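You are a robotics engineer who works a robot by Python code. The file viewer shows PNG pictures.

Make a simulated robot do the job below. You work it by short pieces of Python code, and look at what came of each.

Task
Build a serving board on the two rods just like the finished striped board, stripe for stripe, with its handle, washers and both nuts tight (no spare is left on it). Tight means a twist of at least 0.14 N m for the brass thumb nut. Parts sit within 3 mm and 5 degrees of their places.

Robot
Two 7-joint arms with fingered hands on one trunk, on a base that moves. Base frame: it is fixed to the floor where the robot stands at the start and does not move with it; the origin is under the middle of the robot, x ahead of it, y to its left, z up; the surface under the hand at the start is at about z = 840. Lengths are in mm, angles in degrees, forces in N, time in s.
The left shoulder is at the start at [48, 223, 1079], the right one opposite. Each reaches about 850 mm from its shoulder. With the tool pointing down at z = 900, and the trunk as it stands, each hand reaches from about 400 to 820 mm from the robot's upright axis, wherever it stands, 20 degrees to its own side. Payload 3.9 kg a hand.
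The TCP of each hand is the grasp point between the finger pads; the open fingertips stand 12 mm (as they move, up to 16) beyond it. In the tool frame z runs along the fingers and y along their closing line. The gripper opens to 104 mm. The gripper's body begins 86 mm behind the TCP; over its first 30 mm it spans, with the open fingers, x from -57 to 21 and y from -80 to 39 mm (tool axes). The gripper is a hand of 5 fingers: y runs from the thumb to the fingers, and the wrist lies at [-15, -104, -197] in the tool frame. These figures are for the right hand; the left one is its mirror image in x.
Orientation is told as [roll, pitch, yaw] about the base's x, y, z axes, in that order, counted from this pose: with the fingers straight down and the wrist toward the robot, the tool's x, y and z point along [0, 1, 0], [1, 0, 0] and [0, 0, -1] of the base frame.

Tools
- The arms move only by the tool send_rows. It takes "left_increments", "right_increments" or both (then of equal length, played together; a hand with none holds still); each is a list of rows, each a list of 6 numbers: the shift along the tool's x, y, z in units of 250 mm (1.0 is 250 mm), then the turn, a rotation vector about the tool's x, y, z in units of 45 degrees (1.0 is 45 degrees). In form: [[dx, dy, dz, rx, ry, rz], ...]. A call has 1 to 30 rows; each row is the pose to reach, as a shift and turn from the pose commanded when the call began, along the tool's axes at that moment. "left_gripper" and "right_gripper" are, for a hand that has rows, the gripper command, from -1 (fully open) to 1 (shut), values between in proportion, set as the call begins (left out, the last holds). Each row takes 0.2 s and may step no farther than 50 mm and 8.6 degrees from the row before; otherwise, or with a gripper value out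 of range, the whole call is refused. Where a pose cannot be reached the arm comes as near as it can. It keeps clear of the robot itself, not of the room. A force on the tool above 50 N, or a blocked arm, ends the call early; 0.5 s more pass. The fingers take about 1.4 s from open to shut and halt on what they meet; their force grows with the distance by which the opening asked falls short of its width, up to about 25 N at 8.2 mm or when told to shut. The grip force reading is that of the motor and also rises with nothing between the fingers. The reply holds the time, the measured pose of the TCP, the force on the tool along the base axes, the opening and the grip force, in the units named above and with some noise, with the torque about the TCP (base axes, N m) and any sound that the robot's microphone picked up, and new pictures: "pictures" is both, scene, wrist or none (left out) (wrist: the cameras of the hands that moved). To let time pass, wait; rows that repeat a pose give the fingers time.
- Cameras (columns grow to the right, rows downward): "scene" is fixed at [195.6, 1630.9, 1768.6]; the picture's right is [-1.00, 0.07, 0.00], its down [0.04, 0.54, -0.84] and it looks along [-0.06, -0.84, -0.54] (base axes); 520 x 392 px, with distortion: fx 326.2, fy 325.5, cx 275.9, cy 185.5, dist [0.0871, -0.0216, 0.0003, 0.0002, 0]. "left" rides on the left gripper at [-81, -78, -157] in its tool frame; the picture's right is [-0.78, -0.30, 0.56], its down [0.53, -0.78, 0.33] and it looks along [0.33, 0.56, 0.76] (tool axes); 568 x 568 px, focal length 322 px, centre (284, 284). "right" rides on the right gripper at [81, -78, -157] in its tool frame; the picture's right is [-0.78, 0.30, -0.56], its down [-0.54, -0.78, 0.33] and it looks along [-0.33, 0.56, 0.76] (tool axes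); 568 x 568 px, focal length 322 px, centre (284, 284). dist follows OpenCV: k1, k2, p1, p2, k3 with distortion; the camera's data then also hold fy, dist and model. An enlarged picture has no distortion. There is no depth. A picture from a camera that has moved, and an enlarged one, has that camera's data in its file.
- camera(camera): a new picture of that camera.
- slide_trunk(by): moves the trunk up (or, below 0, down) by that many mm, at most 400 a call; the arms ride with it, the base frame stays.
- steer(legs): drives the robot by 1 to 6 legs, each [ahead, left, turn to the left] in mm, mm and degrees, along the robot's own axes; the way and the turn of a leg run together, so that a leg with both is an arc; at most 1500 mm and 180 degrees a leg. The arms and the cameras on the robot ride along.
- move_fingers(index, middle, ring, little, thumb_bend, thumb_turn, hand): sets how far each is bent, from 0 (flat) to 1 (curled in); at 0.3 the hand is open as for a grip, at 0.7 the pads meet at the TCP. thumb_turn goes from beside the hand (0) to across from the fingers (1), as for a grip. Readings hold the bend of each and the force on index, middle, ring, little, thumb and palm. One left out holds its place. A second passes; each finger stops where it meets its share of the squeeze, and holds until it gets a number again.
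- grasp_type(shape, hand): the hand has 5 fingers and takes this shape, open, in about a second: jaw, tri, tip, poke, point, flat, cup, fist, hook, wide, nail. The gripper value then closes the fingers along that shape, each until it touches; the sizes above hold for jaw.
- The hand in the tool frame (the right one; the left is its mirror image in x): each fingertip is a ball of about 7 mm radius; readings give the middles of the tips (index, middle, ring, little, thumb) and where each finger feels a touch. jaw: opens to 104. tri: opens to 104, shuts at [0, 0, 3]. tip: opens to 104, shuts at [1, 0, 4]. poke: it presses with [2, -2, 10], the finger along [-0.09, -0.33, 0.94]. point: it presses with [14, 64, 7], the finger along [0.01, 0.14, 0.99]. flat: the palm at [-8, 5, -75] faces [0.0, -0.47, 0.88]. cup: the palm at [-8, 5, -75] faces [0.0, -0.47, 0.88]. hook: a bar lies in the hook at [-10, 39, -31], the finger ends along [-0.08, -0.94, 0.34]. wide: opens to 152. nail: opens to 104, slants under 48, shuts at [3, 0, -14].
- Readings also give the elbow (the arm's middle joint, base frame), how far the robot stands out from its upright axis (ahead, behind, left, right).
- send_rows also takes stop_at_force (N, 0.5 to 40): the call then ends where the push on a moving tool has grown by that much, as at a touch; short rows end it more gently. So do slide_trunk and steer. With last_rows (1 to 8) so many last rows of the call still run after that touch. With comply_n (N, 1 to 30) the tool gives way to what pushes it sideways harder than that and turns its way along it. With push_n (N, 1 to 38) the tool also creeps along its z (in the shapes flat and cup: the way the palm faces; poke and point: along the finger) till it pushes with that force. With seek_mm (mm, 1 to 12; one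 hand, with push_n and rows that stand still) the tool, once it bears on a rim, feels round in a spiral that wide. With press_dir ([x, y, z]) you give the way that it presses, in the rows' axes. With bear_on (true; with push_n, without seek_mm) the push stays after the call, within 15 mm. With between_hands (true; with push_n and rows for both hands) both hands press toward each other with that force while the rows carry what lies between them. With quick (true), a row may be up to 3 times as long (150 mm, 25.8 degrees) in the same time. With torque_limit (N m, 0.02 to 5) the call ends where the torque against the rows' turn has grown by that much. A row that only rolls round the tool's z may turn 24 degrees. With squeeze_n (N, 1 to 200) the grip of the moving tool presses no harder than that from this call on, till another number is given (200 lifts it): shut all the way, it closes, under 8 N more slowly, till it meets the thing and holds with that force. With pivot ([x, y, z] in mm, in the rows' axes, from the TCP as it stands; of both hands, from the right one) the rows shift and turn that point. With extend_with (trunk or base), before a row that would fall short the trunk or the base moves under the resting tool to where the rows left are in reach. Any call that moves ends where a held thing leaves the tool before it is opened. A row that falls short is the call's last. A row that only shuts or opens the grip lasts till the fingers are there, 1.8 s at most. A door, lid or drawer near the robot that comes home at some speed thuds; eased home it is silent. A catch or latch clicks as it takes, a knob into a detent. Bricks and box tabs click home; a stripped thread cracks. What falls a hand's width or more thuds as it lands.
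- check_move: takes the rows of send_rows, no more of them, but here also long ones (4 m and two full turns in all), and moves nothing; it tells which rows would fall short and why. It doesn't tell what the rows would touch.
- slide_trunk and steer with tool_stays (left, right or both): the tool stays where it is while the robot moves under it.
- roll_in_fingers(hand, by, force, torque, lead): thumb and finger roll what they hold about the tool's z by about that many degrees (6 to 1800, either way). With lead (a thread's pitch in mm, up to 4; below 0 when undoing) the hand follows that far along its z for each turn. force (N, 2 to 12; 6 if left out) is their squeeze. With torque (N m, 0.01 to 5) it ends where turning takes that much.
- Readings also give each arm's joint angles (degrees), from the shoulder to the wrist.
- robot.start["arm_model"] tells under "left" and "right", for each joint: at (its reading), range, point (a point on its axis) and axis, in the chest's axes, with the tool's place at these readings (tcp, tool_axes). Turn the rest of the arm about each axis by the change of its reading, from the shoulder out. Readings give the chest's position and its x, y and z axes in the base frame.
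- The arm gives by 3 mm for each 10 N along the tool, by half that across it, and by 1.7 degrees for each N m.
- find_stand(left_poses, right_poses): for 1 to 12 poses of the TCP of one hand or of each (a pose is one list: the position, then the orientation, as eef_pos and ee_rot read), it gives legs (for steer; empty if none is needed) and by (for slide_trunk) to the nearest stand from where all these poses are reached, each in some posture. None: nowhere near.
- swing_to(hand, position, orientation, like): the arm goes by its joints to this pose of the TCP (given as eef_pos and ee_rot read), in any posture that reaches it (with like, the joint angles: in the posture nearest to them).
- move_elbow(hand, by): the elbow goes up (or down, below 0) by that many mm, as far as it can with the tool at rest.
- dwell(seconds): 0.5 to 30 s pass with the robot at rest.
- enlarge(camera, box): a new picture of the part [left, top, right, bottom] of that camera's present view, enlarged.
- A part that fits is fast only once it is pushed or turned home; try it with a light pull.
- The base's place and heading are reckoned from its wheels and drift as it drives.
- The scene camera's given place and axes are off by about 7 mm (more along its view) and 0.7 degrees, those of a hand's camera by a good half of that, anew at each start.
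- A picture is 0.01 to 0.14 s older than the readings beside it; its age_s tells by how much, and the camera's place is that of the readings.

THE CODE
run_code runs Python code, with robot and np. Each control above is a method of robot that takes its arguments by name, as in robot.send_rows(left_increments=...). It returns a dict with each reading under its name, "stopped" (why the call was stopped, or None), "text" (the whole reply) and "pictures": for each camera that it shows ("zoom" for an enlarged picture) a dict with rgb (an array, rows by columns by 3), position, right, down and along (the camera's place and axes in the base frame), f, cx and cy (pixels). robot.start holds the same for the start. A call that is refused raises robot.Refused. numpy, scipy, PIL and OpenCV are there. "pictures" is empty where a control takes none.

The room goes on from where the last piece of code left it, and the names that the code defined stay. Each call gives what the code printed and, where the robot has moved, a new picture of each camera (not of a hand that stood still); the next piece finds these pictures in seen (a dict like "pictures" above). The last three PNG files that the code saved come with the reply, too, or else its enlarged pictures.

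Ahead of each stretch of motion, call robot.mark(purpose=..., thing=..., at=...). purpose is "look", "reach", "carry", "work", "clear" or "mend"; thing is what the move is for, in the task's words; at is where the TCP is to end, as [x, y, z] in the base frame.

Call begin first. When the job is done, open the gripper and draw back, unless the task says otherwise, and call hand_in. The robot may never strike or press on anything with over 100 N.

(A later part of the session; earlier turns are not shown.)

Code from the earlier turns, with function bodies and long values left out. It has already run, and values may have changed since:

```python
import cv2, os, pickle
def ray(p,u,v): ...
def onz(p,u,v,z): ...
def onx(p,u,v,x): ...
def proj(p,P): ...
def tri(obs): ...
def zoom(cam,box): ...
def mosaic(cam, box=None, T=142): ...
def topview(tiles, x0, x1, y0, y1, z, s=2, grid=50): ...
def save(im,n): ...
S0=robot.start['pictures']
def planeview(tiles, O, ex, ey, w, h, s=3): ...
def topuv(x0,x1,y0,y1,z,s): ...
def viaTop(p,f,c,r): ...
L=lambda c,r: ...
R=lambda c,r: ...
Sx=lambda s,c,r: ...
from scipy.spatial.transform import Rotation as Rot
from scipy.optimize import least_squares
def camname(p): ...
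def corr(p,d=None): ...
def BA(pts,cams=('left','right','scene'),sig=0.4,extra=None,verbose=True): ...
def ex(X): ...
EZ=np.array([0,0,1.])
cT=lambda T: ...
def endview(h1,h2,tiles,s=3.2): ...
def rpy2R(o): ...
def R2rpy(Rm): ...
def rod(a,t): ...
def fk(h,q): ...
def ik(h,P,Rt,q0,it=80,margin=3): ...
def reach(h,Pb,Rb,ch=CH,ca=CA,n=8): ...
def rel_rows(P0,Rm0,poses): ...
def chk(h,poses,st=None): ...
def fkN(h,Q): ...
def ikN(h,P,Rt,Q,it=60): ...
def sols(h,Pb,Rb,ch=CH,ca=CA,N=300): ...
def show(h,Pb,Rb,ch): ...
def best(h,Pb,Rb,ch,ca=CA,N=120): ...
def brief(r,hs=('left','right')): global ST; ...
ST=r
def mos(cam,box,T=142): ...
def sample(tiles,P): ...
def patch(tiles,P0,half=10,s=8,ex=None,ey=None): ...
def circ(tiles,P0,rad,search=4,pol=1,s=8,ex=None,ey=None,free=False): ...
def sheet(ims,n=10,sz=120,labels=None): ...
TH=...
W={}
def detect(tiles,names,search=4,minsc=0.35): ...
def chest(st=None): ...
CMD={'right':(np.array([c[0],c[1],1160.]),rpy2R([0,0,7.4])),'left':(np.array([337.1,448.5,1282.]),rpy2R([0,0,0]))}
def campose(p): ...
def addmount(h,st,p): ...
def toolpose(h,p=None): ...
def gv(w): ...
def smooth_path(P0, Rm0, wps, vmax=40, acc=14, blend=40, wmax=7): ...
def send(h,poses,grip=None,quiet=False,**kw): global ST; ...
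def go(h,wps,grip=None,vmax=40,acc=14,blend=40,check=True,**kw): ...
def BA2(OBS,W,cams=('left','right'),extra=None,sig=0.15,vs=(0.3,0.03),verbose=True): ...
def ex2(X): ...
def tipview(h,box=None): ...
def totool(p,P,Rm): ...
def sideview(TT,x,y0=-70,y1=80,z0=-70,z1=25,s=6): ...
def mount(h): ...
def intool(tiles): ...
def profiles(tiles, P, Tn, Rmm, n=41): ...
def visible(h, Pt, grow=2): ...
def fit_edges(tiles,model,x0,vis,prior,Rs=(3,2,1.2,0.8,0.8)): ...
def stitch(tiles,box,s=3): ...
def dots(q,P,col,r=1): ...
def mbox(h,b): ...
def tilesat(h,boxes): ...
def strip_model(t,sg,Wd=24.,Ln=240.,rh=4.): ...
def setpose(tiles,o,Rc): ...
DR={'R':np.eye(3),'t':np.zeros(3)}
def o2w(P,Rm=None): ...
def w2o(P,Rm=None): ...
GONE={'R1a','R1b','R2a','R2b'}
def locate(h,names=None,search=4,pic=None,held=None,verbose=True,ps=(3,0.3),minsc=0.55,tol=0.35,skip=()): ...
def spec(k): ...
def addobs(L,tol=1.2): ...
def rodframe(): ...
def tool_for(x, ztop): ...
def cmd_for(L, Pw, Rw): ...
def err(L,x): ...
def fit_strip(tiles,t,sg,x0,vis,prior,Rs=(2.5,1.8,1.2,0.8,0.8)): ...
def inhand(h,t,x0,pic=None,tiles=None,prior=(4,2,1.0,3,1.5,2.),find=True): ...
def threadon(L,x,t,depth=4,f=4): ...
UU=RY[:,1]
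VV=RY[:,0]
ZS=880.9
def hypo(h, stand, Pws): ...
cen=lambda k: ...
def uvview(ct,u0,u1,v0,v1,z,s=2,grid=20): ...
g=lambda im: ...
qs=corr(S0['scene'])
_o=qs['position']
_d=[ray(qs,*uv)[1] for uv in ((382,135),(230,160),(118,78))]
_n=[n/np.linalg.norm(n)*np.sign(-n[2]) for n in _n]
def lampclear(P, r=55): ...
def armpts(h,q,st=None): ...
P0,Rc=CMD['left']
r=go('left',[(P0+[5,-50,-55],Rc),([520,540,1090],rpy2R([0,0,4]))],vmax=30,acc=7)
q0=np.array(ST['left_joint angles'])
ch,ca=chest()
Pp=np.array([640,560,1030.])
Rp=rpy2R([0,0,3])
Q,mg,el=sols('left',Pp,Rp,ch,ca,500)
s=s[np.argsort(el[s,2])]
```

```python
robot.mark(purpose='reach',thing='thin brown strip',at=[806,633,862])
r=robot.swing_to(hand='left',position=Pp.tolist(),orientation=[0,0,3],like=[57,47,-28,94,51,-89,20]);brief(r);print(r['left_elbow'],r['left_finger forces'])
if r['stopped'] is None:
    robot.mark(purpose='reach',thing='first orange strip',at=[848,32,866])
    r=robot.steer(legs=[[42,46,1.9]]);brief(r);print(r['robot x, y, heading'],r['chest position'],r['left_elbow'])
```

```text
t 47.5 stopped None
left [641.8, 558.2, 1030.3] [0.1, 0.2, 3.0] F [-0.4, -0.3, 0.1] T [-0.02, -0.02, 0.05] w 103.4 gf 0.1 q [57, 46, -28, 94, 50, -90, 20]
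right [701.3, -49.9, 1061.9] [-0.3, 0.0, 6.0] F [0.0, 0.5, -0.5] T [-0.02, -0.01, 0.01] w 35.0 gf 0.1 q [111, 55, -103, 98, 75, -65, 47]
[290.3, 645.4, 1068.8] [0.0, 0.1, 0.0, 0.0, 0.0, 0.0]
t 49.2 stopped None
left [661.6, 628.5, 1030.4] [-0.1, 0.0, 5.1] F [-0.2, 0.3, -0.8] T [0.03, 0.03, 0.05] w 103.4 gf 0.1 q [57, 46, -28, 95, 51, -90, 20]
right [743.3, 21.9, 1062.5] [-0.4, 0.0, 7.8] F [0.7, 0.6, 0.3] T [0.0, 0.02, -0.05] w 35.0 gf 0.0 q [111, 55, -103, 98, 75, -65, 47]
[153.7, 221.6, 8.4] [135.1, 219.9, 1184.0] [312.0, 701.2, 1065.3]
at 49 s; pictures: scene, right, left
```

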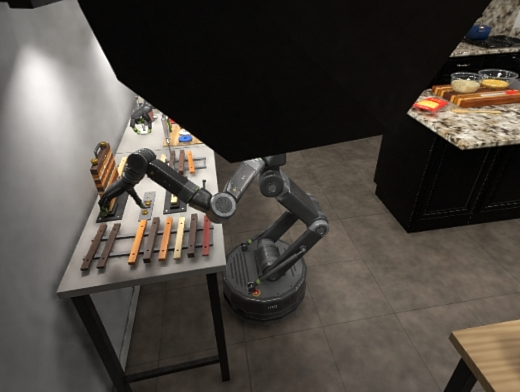

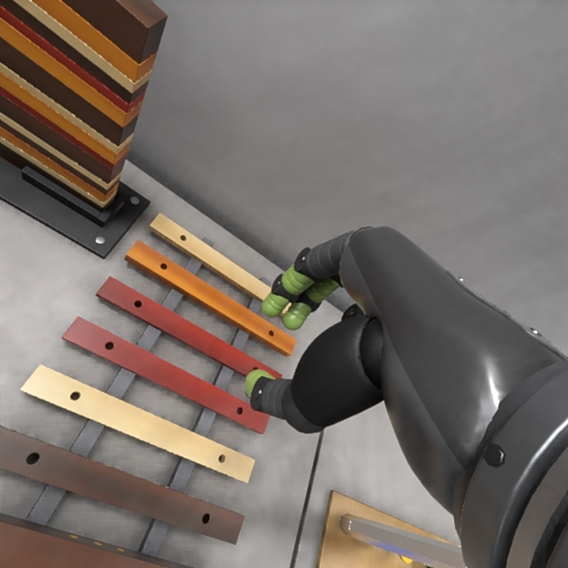

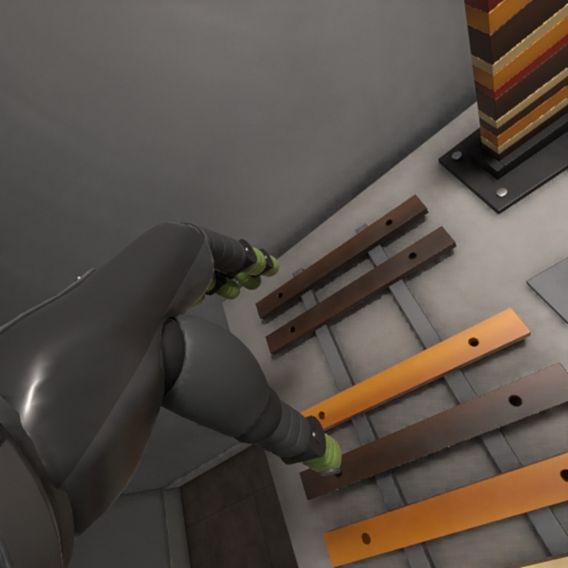

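```python
LR=locate('right',search=7,ps=(6,0.6));LL=locate('left',search=7,ps=(6,0.6))
sh=((LR['P']-o2w(LR['odo'][0]))+(LL['P']-o2w(LL['odo'][0])))/2;print(sh)
DR['t']=DR['t']+[sh[0],sh[1],0]
for h in CMD: CMD[h]=((toolpose(h)[0]+ST[h+'_eef_pos'])/2,toolpose(h)[1])
FO={'right':np.array([1.5,-1.2,6.5]),'left':np.array([0,-1.,5.])}
DEP={9:4.6,11:5.3,15:7,24:9,26:9}
def stripframe(k):
    d=(W[k+'a']-W[k+'b'])*(1 if k[0]=='R' else -1);return cen(k),rpy2R([0,0,np.degrees(np.arctan2(-d[0],d[1]))])
def grasp_pose(h,k,dy=0,dep=None):
    c,Rs=stripframe(k);dep=DEP[TH[k]] if dep is None else dep
    return c-[0,0,dep]-Rs@FO[h]+dy*Rs[:,1],Rs
uvz=lambda u,v,z:u*UU+v*VV+np.array([0,0,z])
BIAS={}
def biased(h,key,Pw,Rw):
    dP,dR=BIAS.get((h,key),(np.zeros(3),np.eye(3)));return w2o(Pw-dP,dR.T@Rw)
def learn(L,key):
    P,Rm=o2w(*CMD[L['h']]);BIAS[(L['h'],key)]=(L['P']-P,L['R']@Rm.T);print('   bias',key,(L['P']-P).round(2),np.degrees(Rot.from_matrix(L['R']@Rm.T).as_rotvec()).round(2))
def reach_strip(h,k,name,via=(),w=35,dy=0,up=0,key='rack'):
    Pw,Rw=grasp_pose(h,k,dy);P,Rm=biased(h,key,Pw+[0,0,up],Rw)
    robot.mark(purpose='reach',thing=name,at=w2o(Pw).round(1).tolist())
    r=go(h,list(via)+[(P+[0,0,75],Rm),(P,Rm)],grip=gv(w-1.5),vmax=42,acc=10,blend=45)
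    L=locate(h);learn(L,key);print('   off (ahead,left,up)',((L['P']-Pw)@np.stack([UU,VV,EZ],1)).round(2),'elbow',r[h+'_elbow']);return L
LR=reach_strip('right','R8','first orange strip',up=18)
```

```text
right located: tool [ 743.54   20.69 1062.03] [-0.25  0.2   7.93] shift [ 1.17 -0.18  0.56] [-0.03  0.08 -0.08] n 9 sd [0.7  0.68 0.37 0.07 0.13 0.04] rms 0.12 out []
left located: tool [ 661.19  628.61 1030.34] [-0.15  0.03  5.03] shift [ 0.35  0.77 -1.3 ] [-0.1  -0.05 -0.02] n 6 sd [0.56 0.98 0.43 0.06 0.18 0.06] rms 0.04 out []
[ 0.76022298  0.29271625 -0.37065225]
t 52.5 stopped None
right [850.4, 29.2, 882.5] [0.1, 0.0, 7.5] F [-1.1, -0.3, 0.2] T [0.02, 0.01, 0.02] w 35.0 gf 0.0 q [88, 39, -104, 65, 71, -42, 40]
   tool [849.59  30.45 882.81] [ 0.04 -0.12  7.48] cmd [849.33  30.93 882.46] [0.   0.   7.59]
    ["right joints allow a turn about the tool's z of: [80.0, -50.0]", 'stops so far: 2']
right located: tool [848.83  28.3  883.28] [ 0.03 -0.14  7.46] shift [-0.58 -0.55  0.47] [-0.   -0.02 -0.03] n 4 sd [0.63 0.52 0.49 0.12 0.22 0.05] rms 0.03 out []
   bias rack [-0.32 -1.03  0.82] [ 0.05 -0.14 -0.14]
   off (ahead,left,up) [-0.45 -0.97 18.82] elbow [496.4, -146.6, 1167.9]
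at 53 s; pictures: scene, right, 344_zoom.png, 345_zoom.png, 346_zoom.png
```

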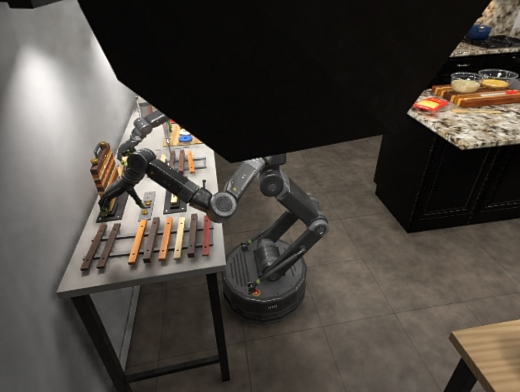

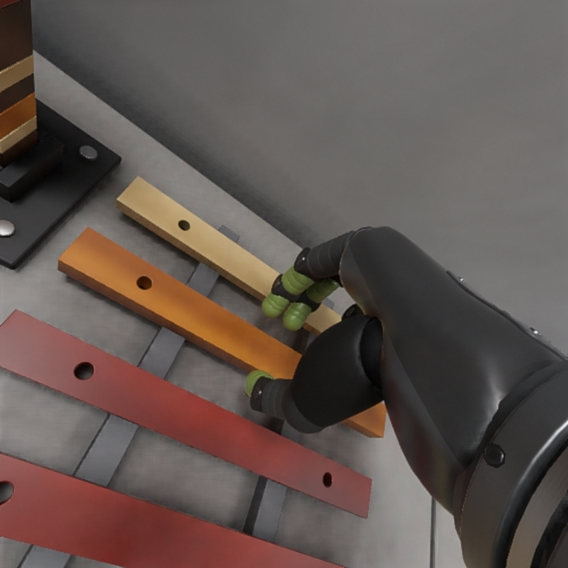

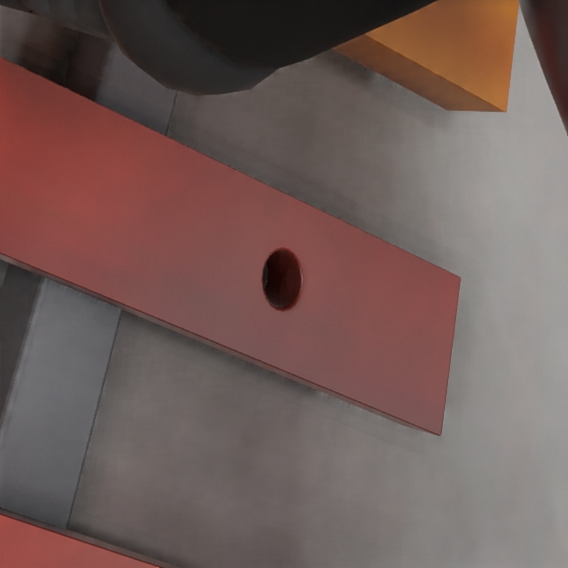

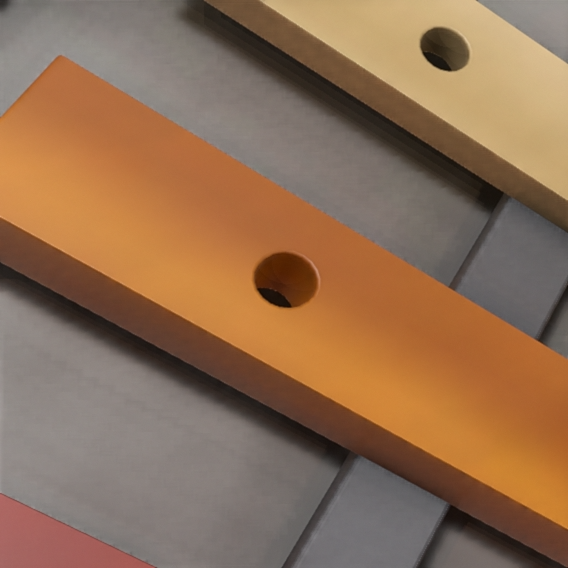

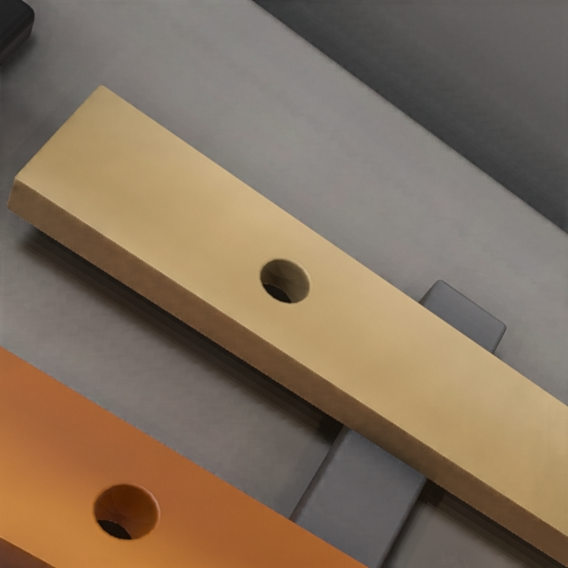

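```python
locate.__defaults__=(None,4,None,None,True,(3,0.08),0.55,0.35,())
def close_on(L,k,dy=0,sq=15):
    h=L['h'];Pw,Rw=grasp_pose(h,k,dy);tg=cmd_for(L,Pw,Rw)
    if np.linalg.norm(tg[0]-CMD[h][0])>4: go(h,[tg],vmax=12,acc=6,check=False)
    r=send(h,[tg],grip=1,squeeze_n=sq);print('   fingers',r[h+'_finger forces'])
    GONE.update({k+'a',k+'b'})
    c,Rs=stripframe(k);x0=np.r_[Rw.T@(c-Pw),0,0,0];x0[1]=FO[h][1]
    return inhand(h,TH[k],x0,prior=(4,2,2,3,1.5,2.))
def carry(h,x,t,name,via_u=640):
    s=-1 if h=='right' else 1;RC,RY=rodframe();zt=RC[2];vc=RC@VV
    tg=biased(h,'top',*tool_for(x,zt+t+9));P0,Rc=CMD[h];dz=tg[0][2]-(zt+t+9)
    robot.mark(purpose='carry',thing=name,at=w2o(tool_for(x,ZS+t)[0]).round(1).tolist())
    hi=zt+max(t,13)+dz;u0=o2w(P0)@UU
    B=w2o(uvz(min(via_u,max(u0,604)),vc+s*235,hi+28))
    r=go(h,[(P0+[0,0,70],Rc),(B,tg[1]),(np.r_[tg[0][:2],hi+30],tg[1]),tg],vmax=42,acc=9,blend=50)
    L=locate(h);learn(L,'top');x=inhand(h,t,x,pic='b.png');err(L,x);print('   elbow',r[h+'_elbow'],'fingers',r[h+'_finger forces']);return L,x
xh=close_on(LR,'R8')
assert 17<ST['right_gripper_width']<24
LR,xh=carry('right',xh,15,'first orange strip')
```

```text
t 53.6 stopped None
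right [848.9, 32.1, 864.9] [0.1, 0.0, 7.5] F [-0.2, 0.9, -0.3] T [-0.01, -0.01, 0.01] w 35.0 gf 0.1 q [86, 38, -104, 64, 70, -40, 41]
   tool [849.74  33.67 864.82] [0.19 0.   7.51] cmd [849.65  31.96 863.64] [-0.03  0.14  7.73]
    ["right joints allow a turn about the tool's z of: [80.0, -50.0]", 'stops so far: 2']
t 55.2 stopped None
right [849.1, 32.0, 864.9] [0.1, 0.0, 7.5] F [-0.1, -0.3, -0.6] T [0.01, -0.01, 0.01] w 20.2 gf 15.1 q [86, 38, -104, 64, 69, -40, 41]
   tool [849.94  33.54 864.79] [ 0.18 -0.03  7.51] cmd [849.65  31.96 863.64] [-0.03  0.14  7.73]
    ["right joints allow a turn about the tool's z of: [80.0, -50.0]", 'stops so far: 2']
   fingers [7.3, 6.8, 0.0, 0.0, 14.1, 0.0]
in hand [-0.3  -0.77 -0.8   0.1  -0.24  0.9  -0.18  0.23  0.16] sd [0.03 0.04 0.07 0.18 0.05 0.02] inl 204 / 220 far 11 n [56, 31, 57, 14, 0, 8, 36, 2]
t 60.3 stopped None
right [570.9, 284.9, 1126.5] [0.2, 0.1, 8.8] F [0.2, 0.8, 0.3] T [0.0, -0.01, 0.03] w 19.3 gf 15.5 q [122, 20, -96, 111, 81, -84, 92]
   tool [ 570.87  284.56 1127.55] [0.15 0.03 8.82] cmd [ 571.83  283.15 1127.56] [ 0.24 -0.1   8.8 ]
    ["right joints allow a turn about the tool's z of: [120.0, -210.0]", 'stops so far: 2']
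right located: tool [ 569.91  282.77 1127.39] [ 0.23 -0.    8.81] shift [-0.78 -0.18 -0.16] [ 0.09 -0.02 -0.  ] n 13 sd [0.3  0.16 0.17 0.03 0.03 0.01] rms 0.07 out [('eyeL', 0.5)]
   bias top [-1.73  1.23 -0.17] [-0.02  0.09  0.01]
in hand [ 0.04 -0.72 -0.8   0.69 -0.18 -0.12 -0.26  0.02  0.16] sd [0.03 0.04 0.07 0.23 0.05 0.02] inl 204 / 213 far 9 n [53, 36, 60, 14, 0, 7, 34, 0]
hole-rod (ahead,left,top above tip): L [-2.94  1.79 23.98] R [-0.06  1.82 23.7 ] tilt [0.05 0.68 8.93]
   elbow [483.9, -51.9, 1344.6] fingers [7.0, 6.7, 0.0, 0.0, 13.8, 0.1]
at 60 s; pictures: scene, right, b.png
```

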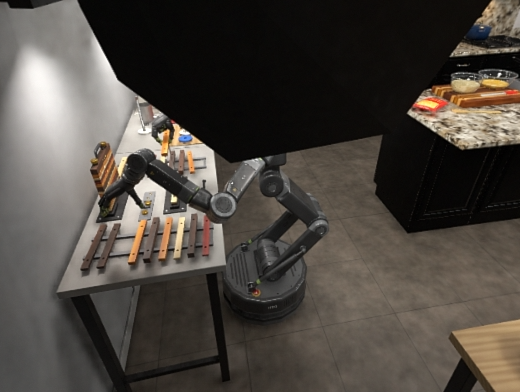

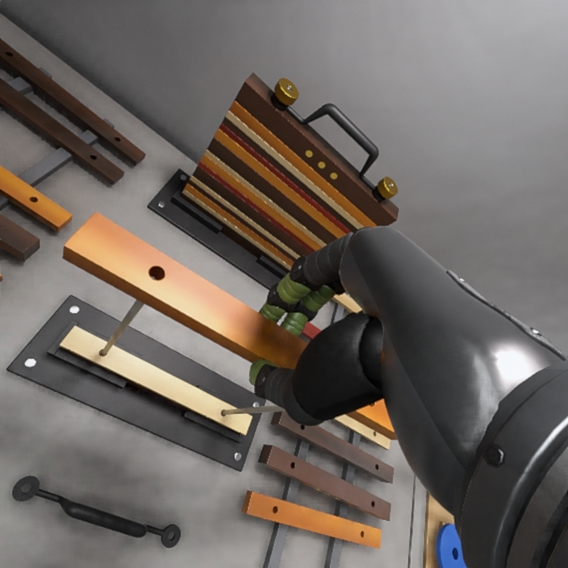

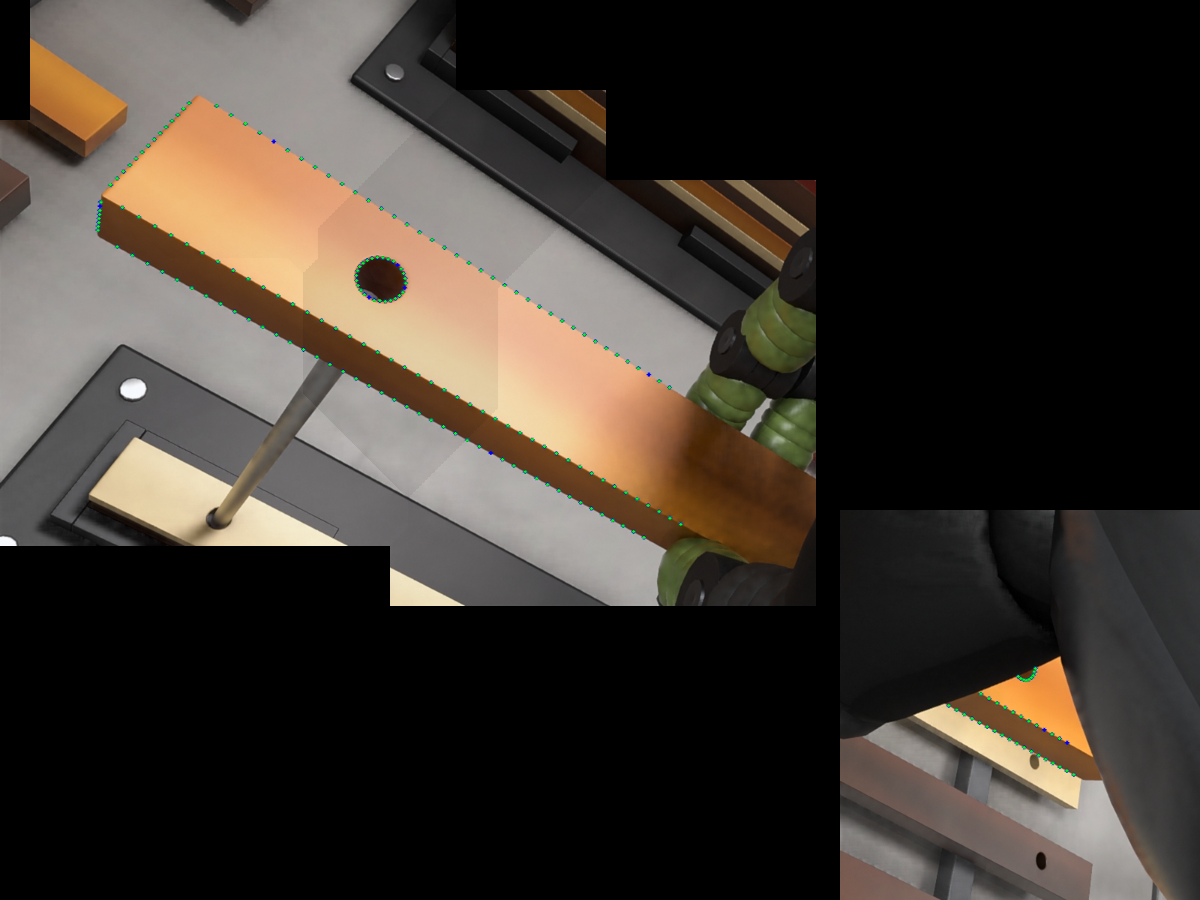

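```python
SL={'right':np.array([1.8,-0.3,-1.0])/212,'left':np.array([1.8,0.3,-1.0])/212}   # drift per mm of descent (ahead,left,up)
UVZ=np.stack([UU,VV,EZ],1)
def thread_slide(L,x,t,gap=0.8):
    h=L['h'];depth=min(4,max(0,1104.3+t-min(t,12)-(ZS+t)-3))
    r=threadon(L,x,t,depth)
    if r['stopped']:return None,x
    L=locate(h,skip=('rodLtop','rodRtop'));x=inhand(h,t,x,find=False);e=err(L,x)
    if np.abs(e[:,:2]).max()>2.5 or abs(e[0,2]-e[1,2])>3 or np.linalg.norm(r[h+'_wrist_force'])>5: print('CHECK');return None,x
    return slide(L,x,t,gap)
def slide(L,x,t,gap=0.8):
    h=L['h'];Pw,Rw=tool_for(x,ZS+t+gap);dz=L['P'][2]-Pw[2];a=cmd_for(L,Pw-UVZ@SL[h]*dz,Rw)
    poses=smooth_path(*CMD[h],[(a[0]+[0,0,2],a[1])],vmax=26,acc=6)+[a]
    r=send(h,poses);L=locate(h,skip=('rodLtop','rodRtop'));x=inhand(h,t,x,find=False,pic='b.png');e=err(L,x)
    print('   gap',(e[:,2]+rodframe()[0][2]-t-ZS).round(2),'miss',((L['P']-Pw)@UVZ).round(2),'dz',dz.round(),'elbow',r[h+'_elbow']);return L,x
L2,xh=thread_slide(LR,xh,15)
```

```text
t 62.5 stopped None
right [572.5, 281.3, 1103.7] [0.1, -0.7, 7.5] F [0.4, 0.5, -1.0] T [0.0, 0.01, 0.04] w 19.3 gf 14.8 q [120, 20, -98, 113, 78, -84, 95]
   tool [ 573.2   283.61 1102.92] [-0.   -0.52  7.56] cmd [ 573.57  281.56 1102.66] [ 0.19 -0.78  7.77]
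    ["right joints allow a turn about the tool's z of: [120.0, -230.0]", 'stops so far: 2']
right located: tool [ 571.98  280.63 1102.84] [ 0.03 -0.55  7.51] shift [-1.03 -1.37 -0.08] [ 0.03 -0.03 -0.06] n 10 sd [0.3  0.19 0.17 0.03 0.03 0.01] rms 0.07 out [('eyeL', 0.5)]
in hand [-0.12 -0.87 -1.05  0.68  0.01 -0.21 -0.32 -0.03  0.03] sd [0.1  0.1  0.17 0.24 0.13 0.05] inl 175 / 212 far 4 n [53, 32, 57, 13, 0, 7, 13, 0]
hole-rod (ahead,left,top above tip): L [ 0.35 -0.75 -0.35] R [-0.16 -0.74 -0.6 ] tilt [0.04 0.13 7.72]
t 64.8 stopped stopped in row 8 (right hand): the force on the tool passed its limit at 59 N (the readings are from after the stop); the commanded pose is now the measured one
right [580.6, 283.4, 1017.7] [-1.3, -3.6, 7.7] F [0.6, -0.5, 5.0] T [-0.26, -0.24, 0.02] w 6.0 gf 14.9 q [112, 17, -106, 117, 63, -82, 104]
   tool [ 580.69  282.3  1018.18] [-1.43 -3.5   7.63] cmd [ 580.69  282.3  1018.18] [-1.43 -3.5   7.63]
    ["right joints allow a turn about the tool's z of: [90.0, -240.0]", 'stops so far: 3, the hardest at 59 N', 'stopped in row 8 (right hand): the force on the tool passed its limit at 59 N (the readings are from after the stop); the commanded pose is now the measured one']
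right located: tool [ 579.89  281.49 1018.46] [-1.42 -3.54  7.65] shift [-0.62  0.79  0.28] [ 0.02 -0.04  0.02] n 7 sd [0.3  0.21 0.23 0.04 0.05 0.01] rms 0.04 out []
in hand [  0.99  -2.72  -2.08 -13.45  -3.02   0.38  -0.16  -0.04   0.07] sd [0.08 0.15 0.33 0.33 0.25 0.08] inl 30 / 216 far 4 n [8, 2, 9, 1, 0, 0, 10, 0]
hole-rod (ahead,left,top above tip): L [  7.82  -0.07 -89.96] R [  4.36   0.43 -78.08] tilt [ -4.51 -17.     7.98]
   gap [118.5  130.38] miss [  8.04  -0.98 122.79] dz 207.0 elbow [512.1, -31.4, 1293.2]
at 65 s; hardest force stop 59 N; pictures: scene, right, b.png
```

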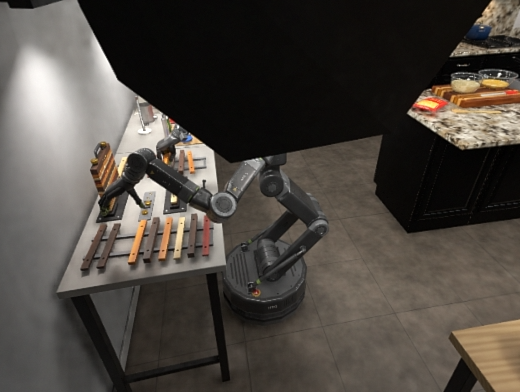

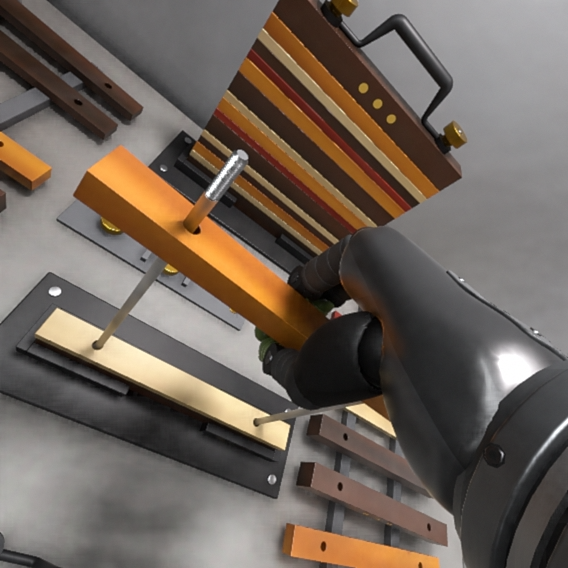

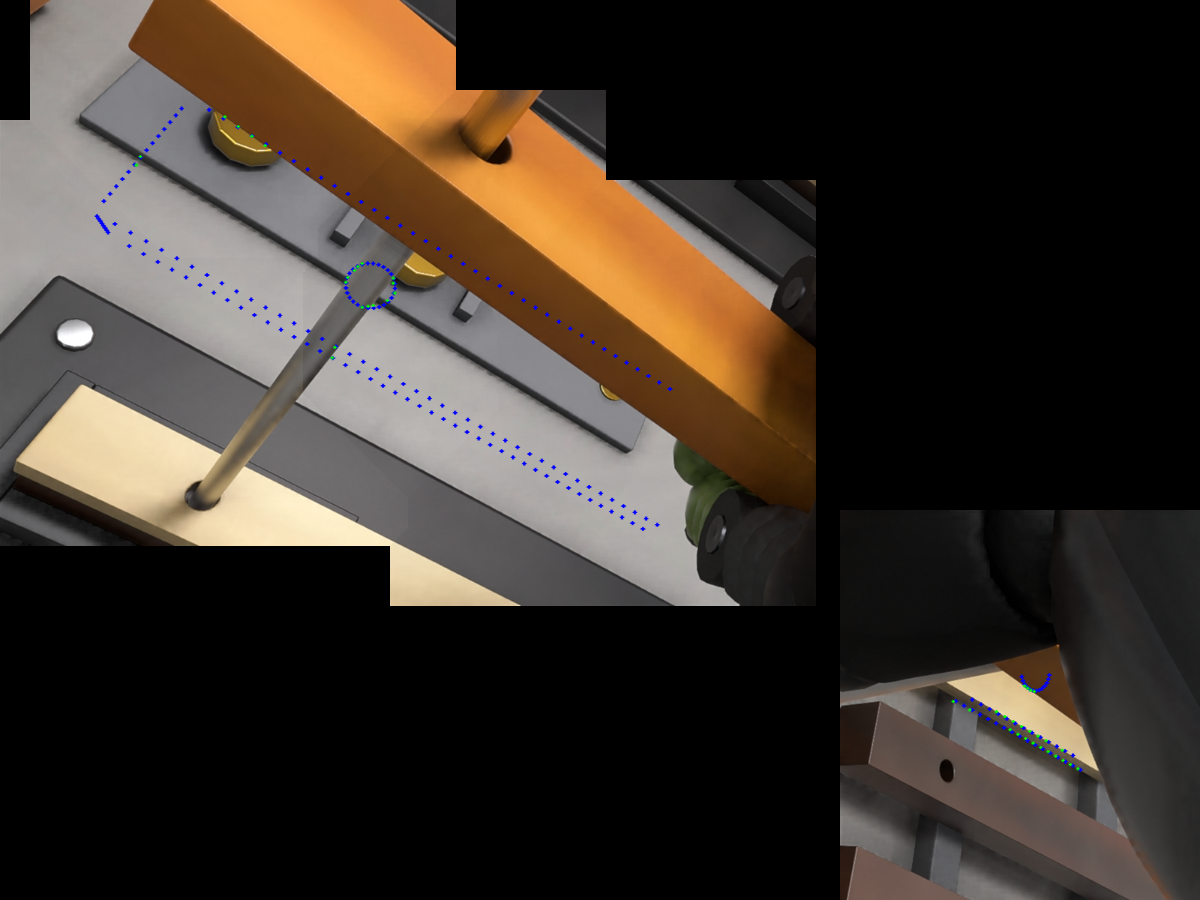

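```python
print(ST['text'])
z=zoom('scene',[140,115,205,180]);save(cv2.resize(z['rgb'],None,fx=2,fy=2,interpolation=cv2.INTER_CUBIC),'a.png')
TJ=mos('right',[30,120,430,470]);LJ=locate('right',skip=('rodLtop','rodRtop'));TJw=setpose(TJ,LJ['o'],LJ['Rc'])
q=stitch(TJw,[40,120,440,470]);
for k in ('rodLtop','rodRtop'):dots(q,np.array([W[k]-[0,0,d] for d in range(0,225,10)]),(0,0,255),2)
save(q['rgb'],'b.png')
```

```text
time: 64.8
left_eef_pos: [661.2, 630.9, 1031.3]
left_ee_rot: [-0.1, 0.0, 5.1]
left_wrist_force: [-0.2, -1.0, -1.0]
left_torque: [0.0, 0.02, -0.02]
left_gripper_width: 103.4
left_gripper_force: 0.0
left_shape: jaw
left_bend: [0.3, 0.3, 0.3, 0.3, 0.3, 0.97]
left_finger forces: [0.0, 0.1, 0.1, 0.1, 0.0, 0.1]
left_fingertips: [[-6.2, 58.2, 2.3], [10.7, 58.8, 3.9], [28.1, 59.7, 0.3], [42.3, 57.1, -18.4], [0.5, -58.8, 1.6]]
left_joint angles: [57.0, 46.4, -28.2, 94.5, 50.6, -89.5, 20.1]
left_elbow: [309.6, 702.7, 1069.1]
right_eef_pos: [580.6, 283.4, 1017.7]
right_ee_rot: [-1.3, -3.6, 7.7]
right_wrist_force: [0.6, -0.5, 5.0]
right_torque: [-0.26, -0.24, 0.02]
right_gripper_width: 6.0
right_gripper_force: 14.9
right_shape: tri
right_bend: [0.71, 0.72, 1.0, 1.0, 0.68, 1.0]
right_finger forces: [5.4, 0.1, 12.5, 0.0, 7.4, 0.0]
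right_fingertips: [[8.1, 5.9, 3.4], [-9.9, 2.8, 0.7], [-24.9, -2.9, -65.7], [-37.1, -4.7, -69.7], [0.4, -3.8, -0.3]]
right_touch: [[9.4, 12.7, -19.1], -, [-28.2, 12.2, -32.2], -, [1.0, -9.7, -24.5]]
right_joint angles: [112.4, 17.1, -106.0, 116.7, 63.1, -81.5, 104.1]
right_elbow: [512.1, -31.4, 1293.2]
right joints allow a turn about the tool's z of: [90.0, -240.0]
trunk travel left (down, up): [-302.0, 89.0]
robot x, y, heading: [153.7, 221.5, 8.4]
stands out: [636.0, 367.0, 533.0, 364.0]
chest position: [132.0, 220.1, 1186.3]
chest axes: [[0.9897, 0.1397, -0.0314], [-0.1398, 0.9902, -0.001], [0.0309, 0.0054, 0.9995]]
stops so far: 3, the hardest at 59 N
stopped in row 8 (right hand): the force on the tool passed its limit at 59 N (the readings are from after the stop); the commanded pose is now the measured one
right located: tool [ 579.88  281.49 1018.46] [-1.41 -3.54  7.65] shift [-0.62  0.79  0.28] [ 0.02 -0.04  0.02] n 7 sd [0.3  0.21 0.23 0.04 0.05 0.01] rms 0.04 out []
at 65 s; pictures: a.png, b.png
```

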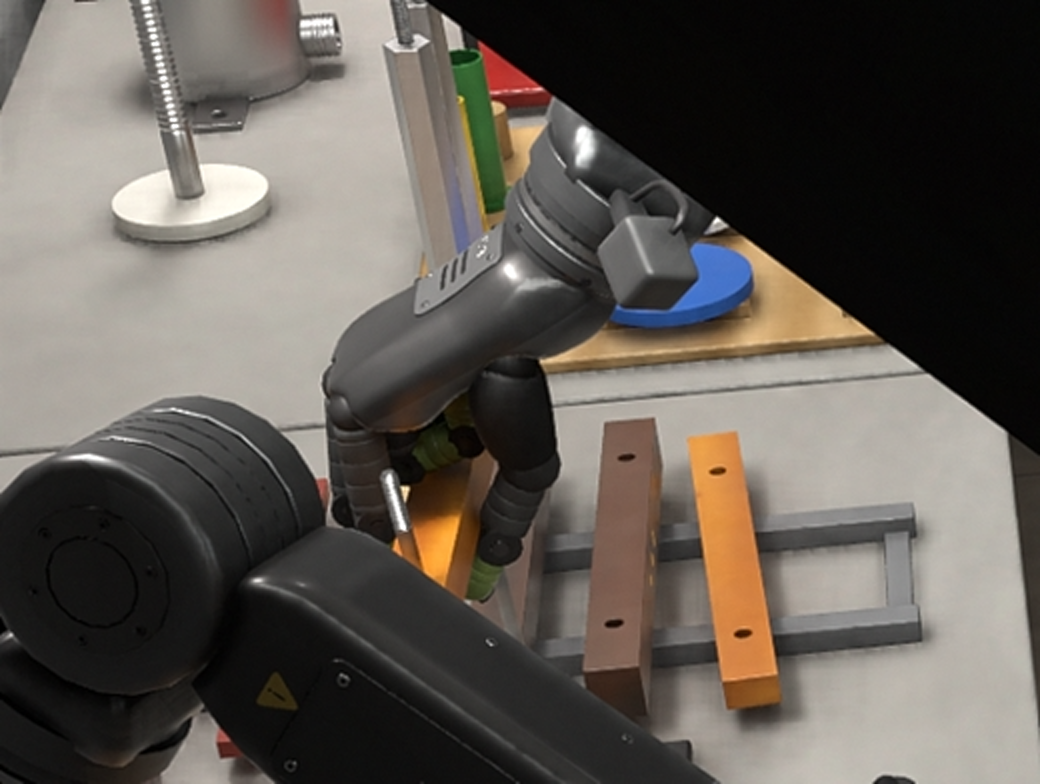

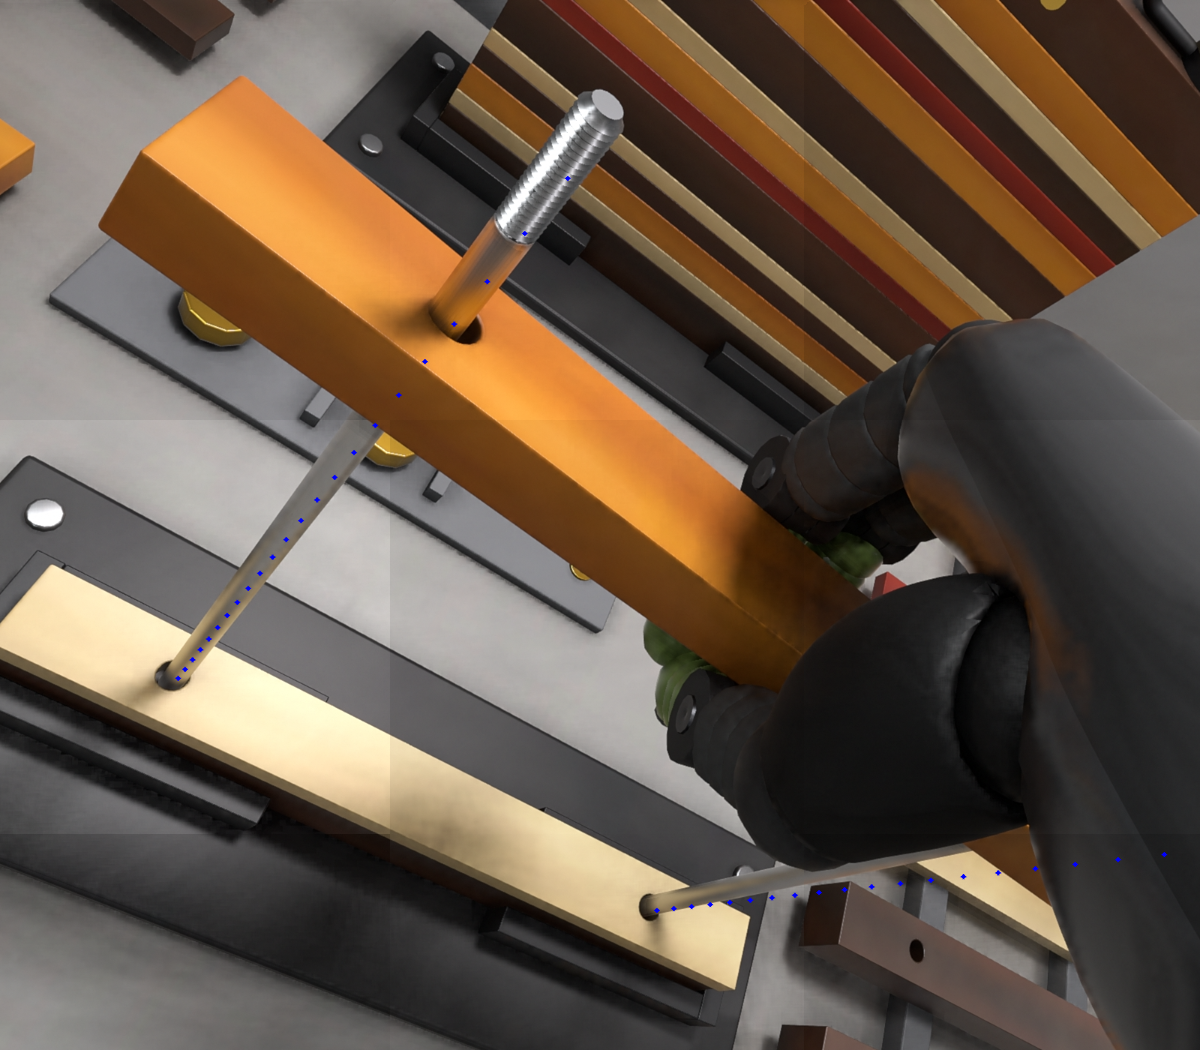

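```python
TT=intool(TJ);qq=stitch(TT,[40,120,440,470])
# corner picks in the stitched picture
cs=np.array([[120,-12,0],[120,12,0],[120,-12,15],[80,0,0]],float);uv=np.array([[142,152],[242,77],[99,226],[456,323]],float)
lines=[([0,-12,0],[800,655]),([0,-12,15],[708,668]),([0,-12,15],[1052,905]),([0,12,0],[745,495])]
def f(x):
    Rs=Rot.from_rotvec(np.radians(x[3:])).as_matrix();o=list((proj(qq,cs@Rs.T+x[:3])-uv).ravel())
    for p,u in lines:
        a,b=proj(qq,np.array([np.array(p)+[50,0,0],np.array(p)-[50,0,0]])@Rs.T+x[:3]);d=(b-a)/np.linalg.norm(b-a);o.append(d[0]*(u[1]-a[1])-d[1]*(u[0]-a[0]))
    return np.array(o)
s=least_squares(f,[0,0,-33,0,4,0],loss='soft_l1');print(s.x.round(1),s.fun.round(1))
vis2=lambda P:visible('right',P,10)
x,inf=fit_strip(TT,15,1,s.x,vis2,np.array([2,2,2,3,2,2.]),Rs=(1.5,1,0.8,0.8));print(x.round(2),inf['sd'].round(2),(abs(inf['e'])<.2).sum(),inf['n']);err(LJ,x[:6]);xj=x[:6]
dots(qq,inf['P'],(0,0,255),1.5);save(qq['rgb'],'b.png')
tip=onz(q,601,105,1104.3);print('rod L tip off',((tip-W['rodLtop'])@UVZ).round(1))
for u,v in ((800,878),(900,861),(950,852)):
    o,d=ray(q,u,v);P=o+d*((W['rodRtop']-o)@VV)/(d@VV);print('rod R',((P-W['rodRtop'])@UVZ).round(1))
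for u,v in ((360,428),(265,560),(200,645),(510,236)):
    o,d=ray(q,u,v);P=o+d*((W['rodLtop']-o)@UU+0)/(d@UU);print('rod L (if not ahead)',((P-W['rodLtop'])@UVZ).round(1))
```

```text
[ -0.1   5.3 -32.3  14.5   7.4  -0.3] [-0.1  0.5  1.4 -0.4 -1.1  3.1 -0.1 -3.3  0.8  3.2 -3.4 -0.5]
[  0.12   5.62 -32.    14.24   7.69  -0.6   -0.03  -0.1    0.32] [0.05 0.26 0.39 0.25 0.2  0.17 0.12 0.08 0.04] 129 145
hole-rod (ahead,left,top above tip): L [ 12.87  -0.46 -44.8 ] R [ 12.26   0.51 -62.45] tilt [ 6.39 10.64  8.86]
rod L tip off [12.9  1.2  0. ]
rod R [   4.7    0.  -149.4]
rod R [   5.7   -0.  -111.3]
rod R [  6.2   0.  -95.1]
rod L (if not ahead) [  0.    1.5 -62.9]
rod L (if not ahead) [  -0.     0.8 -123. ]
rod L (if not ahead) [   0.     0.8 -186.9]
rod L (if not ahead) [  0.    1.1 -11.7]
at 65 s; pictures: b.png
```

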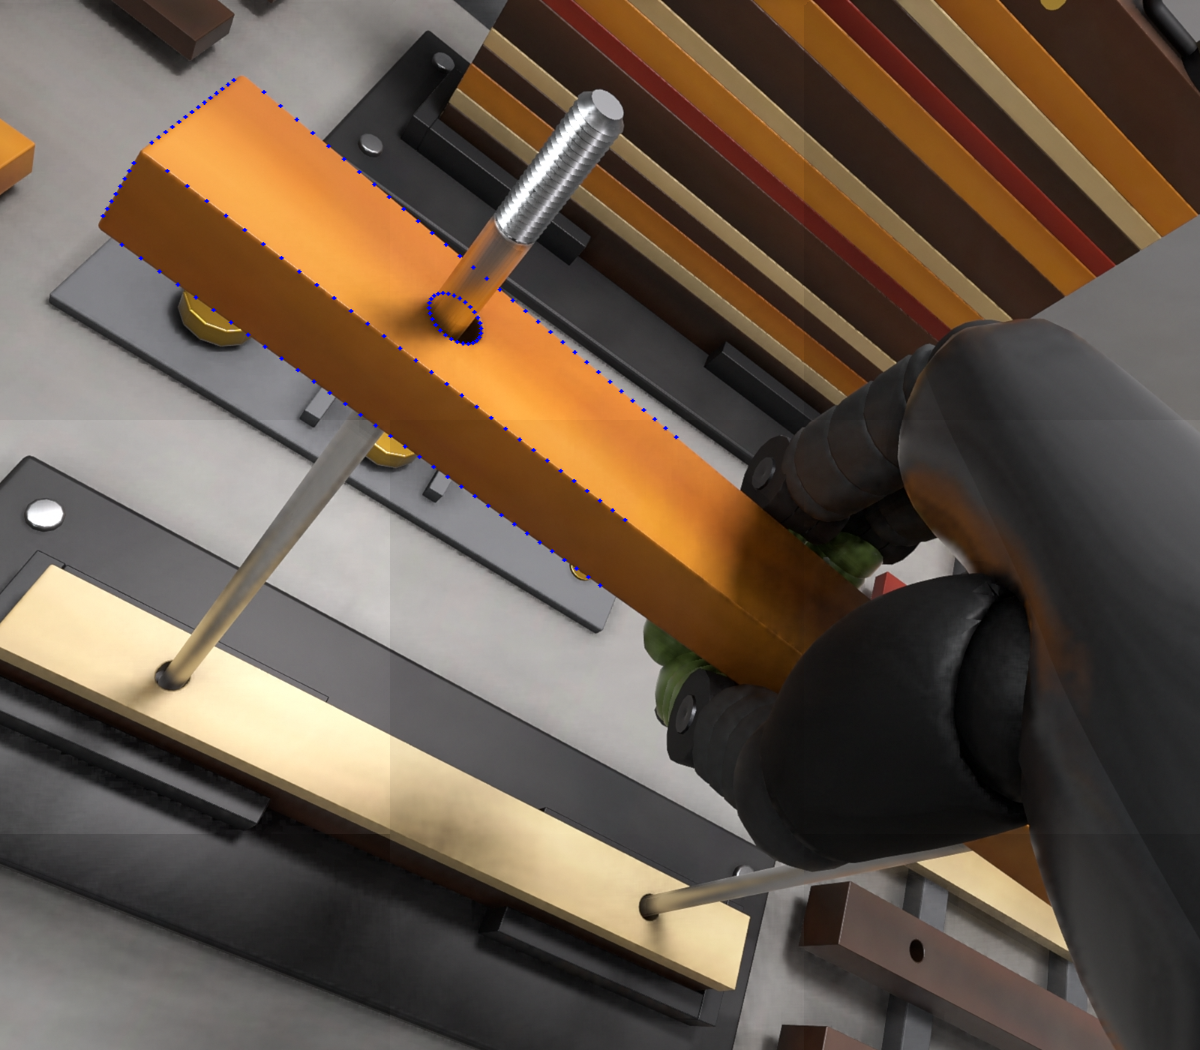

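```python
robot.mark(purpose='mend',thing='first orange strip, stuck on the rods',at=[571,282,1022])
CMD['right']=((toolpose('right')[0]+ST['right_eef_pos'])/2,toolpose('right')[1])
tg=cmd_for(LJ,np.array([571.3,281.2,1021.5]),rpy2R([0,0,7.9]))
poses=[CMD['right']]*2+smooth_path(*CMD['right'],[tg],vmax=3,acc=2)
r=send('right',poses,grip=gv(15));print(r['right_finger forces'],r.get('right_touch'))
def jam_view(x0,t=15,h='right'):
    TJ=mos(h,mbox(h,[30,120,430,470]));LJ=locate(h,skip=('rodLtop','rodRtop'));TT=intool(TJ);qq=stitch(TT,mbox(h,[40,120,440,470]))
    q=stitch(setpose(TJ,LJ['o'],LJ['Rc']),mbox(h,[40,120,440,470]))
    for k in ('rodLtop','rodRtop'):dots(q,np.array([W[k]-[0,0,d] for d in range(0,225,10)]),(0,0,255),2)
    save(q['rgb'],'b.png');return TJ,LJ,TT,qq,q
TJ,LJ,TT,qq,q=jam_view(xj)
```

```text
t 68.3 stopped None
right [572.7, 281.9, 1022.8] [0.5, 0.5, 7.6] F [-0.4, -0.2, 0.5] T [0.05, 0.03, -0.01] w 12.4 gf 0.0 q [112, 19, -104, 117, 67, -80, 102]
   tool [ 571.87  283.91 1021.7 ] [0.68 0.61 7.59] cmd [ 572.06  282.56 1020.98] [-0.01  0.04  7.88]
    ["right joints allow a turn about the tool's z of: [120.0, -240.0]", 'stops so far: 3, the hardest at 59 N']
[0.0, 0.0, 0.0, 0.0, 0.1, 0.0] None
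right located: tool [ 571.7   280.24 1022.42] [0.68 0.56 7.6 ] shift [ 0.02 -2.06  0.71] [ 0.01 -0.05  0.01] n 9 sd [0.28 0.2  0.19 0.03 0.05 0.01] rms 0.09 out [('eyeL', 0.5)]
at 68 s; pictures: scene, right, b.png
```

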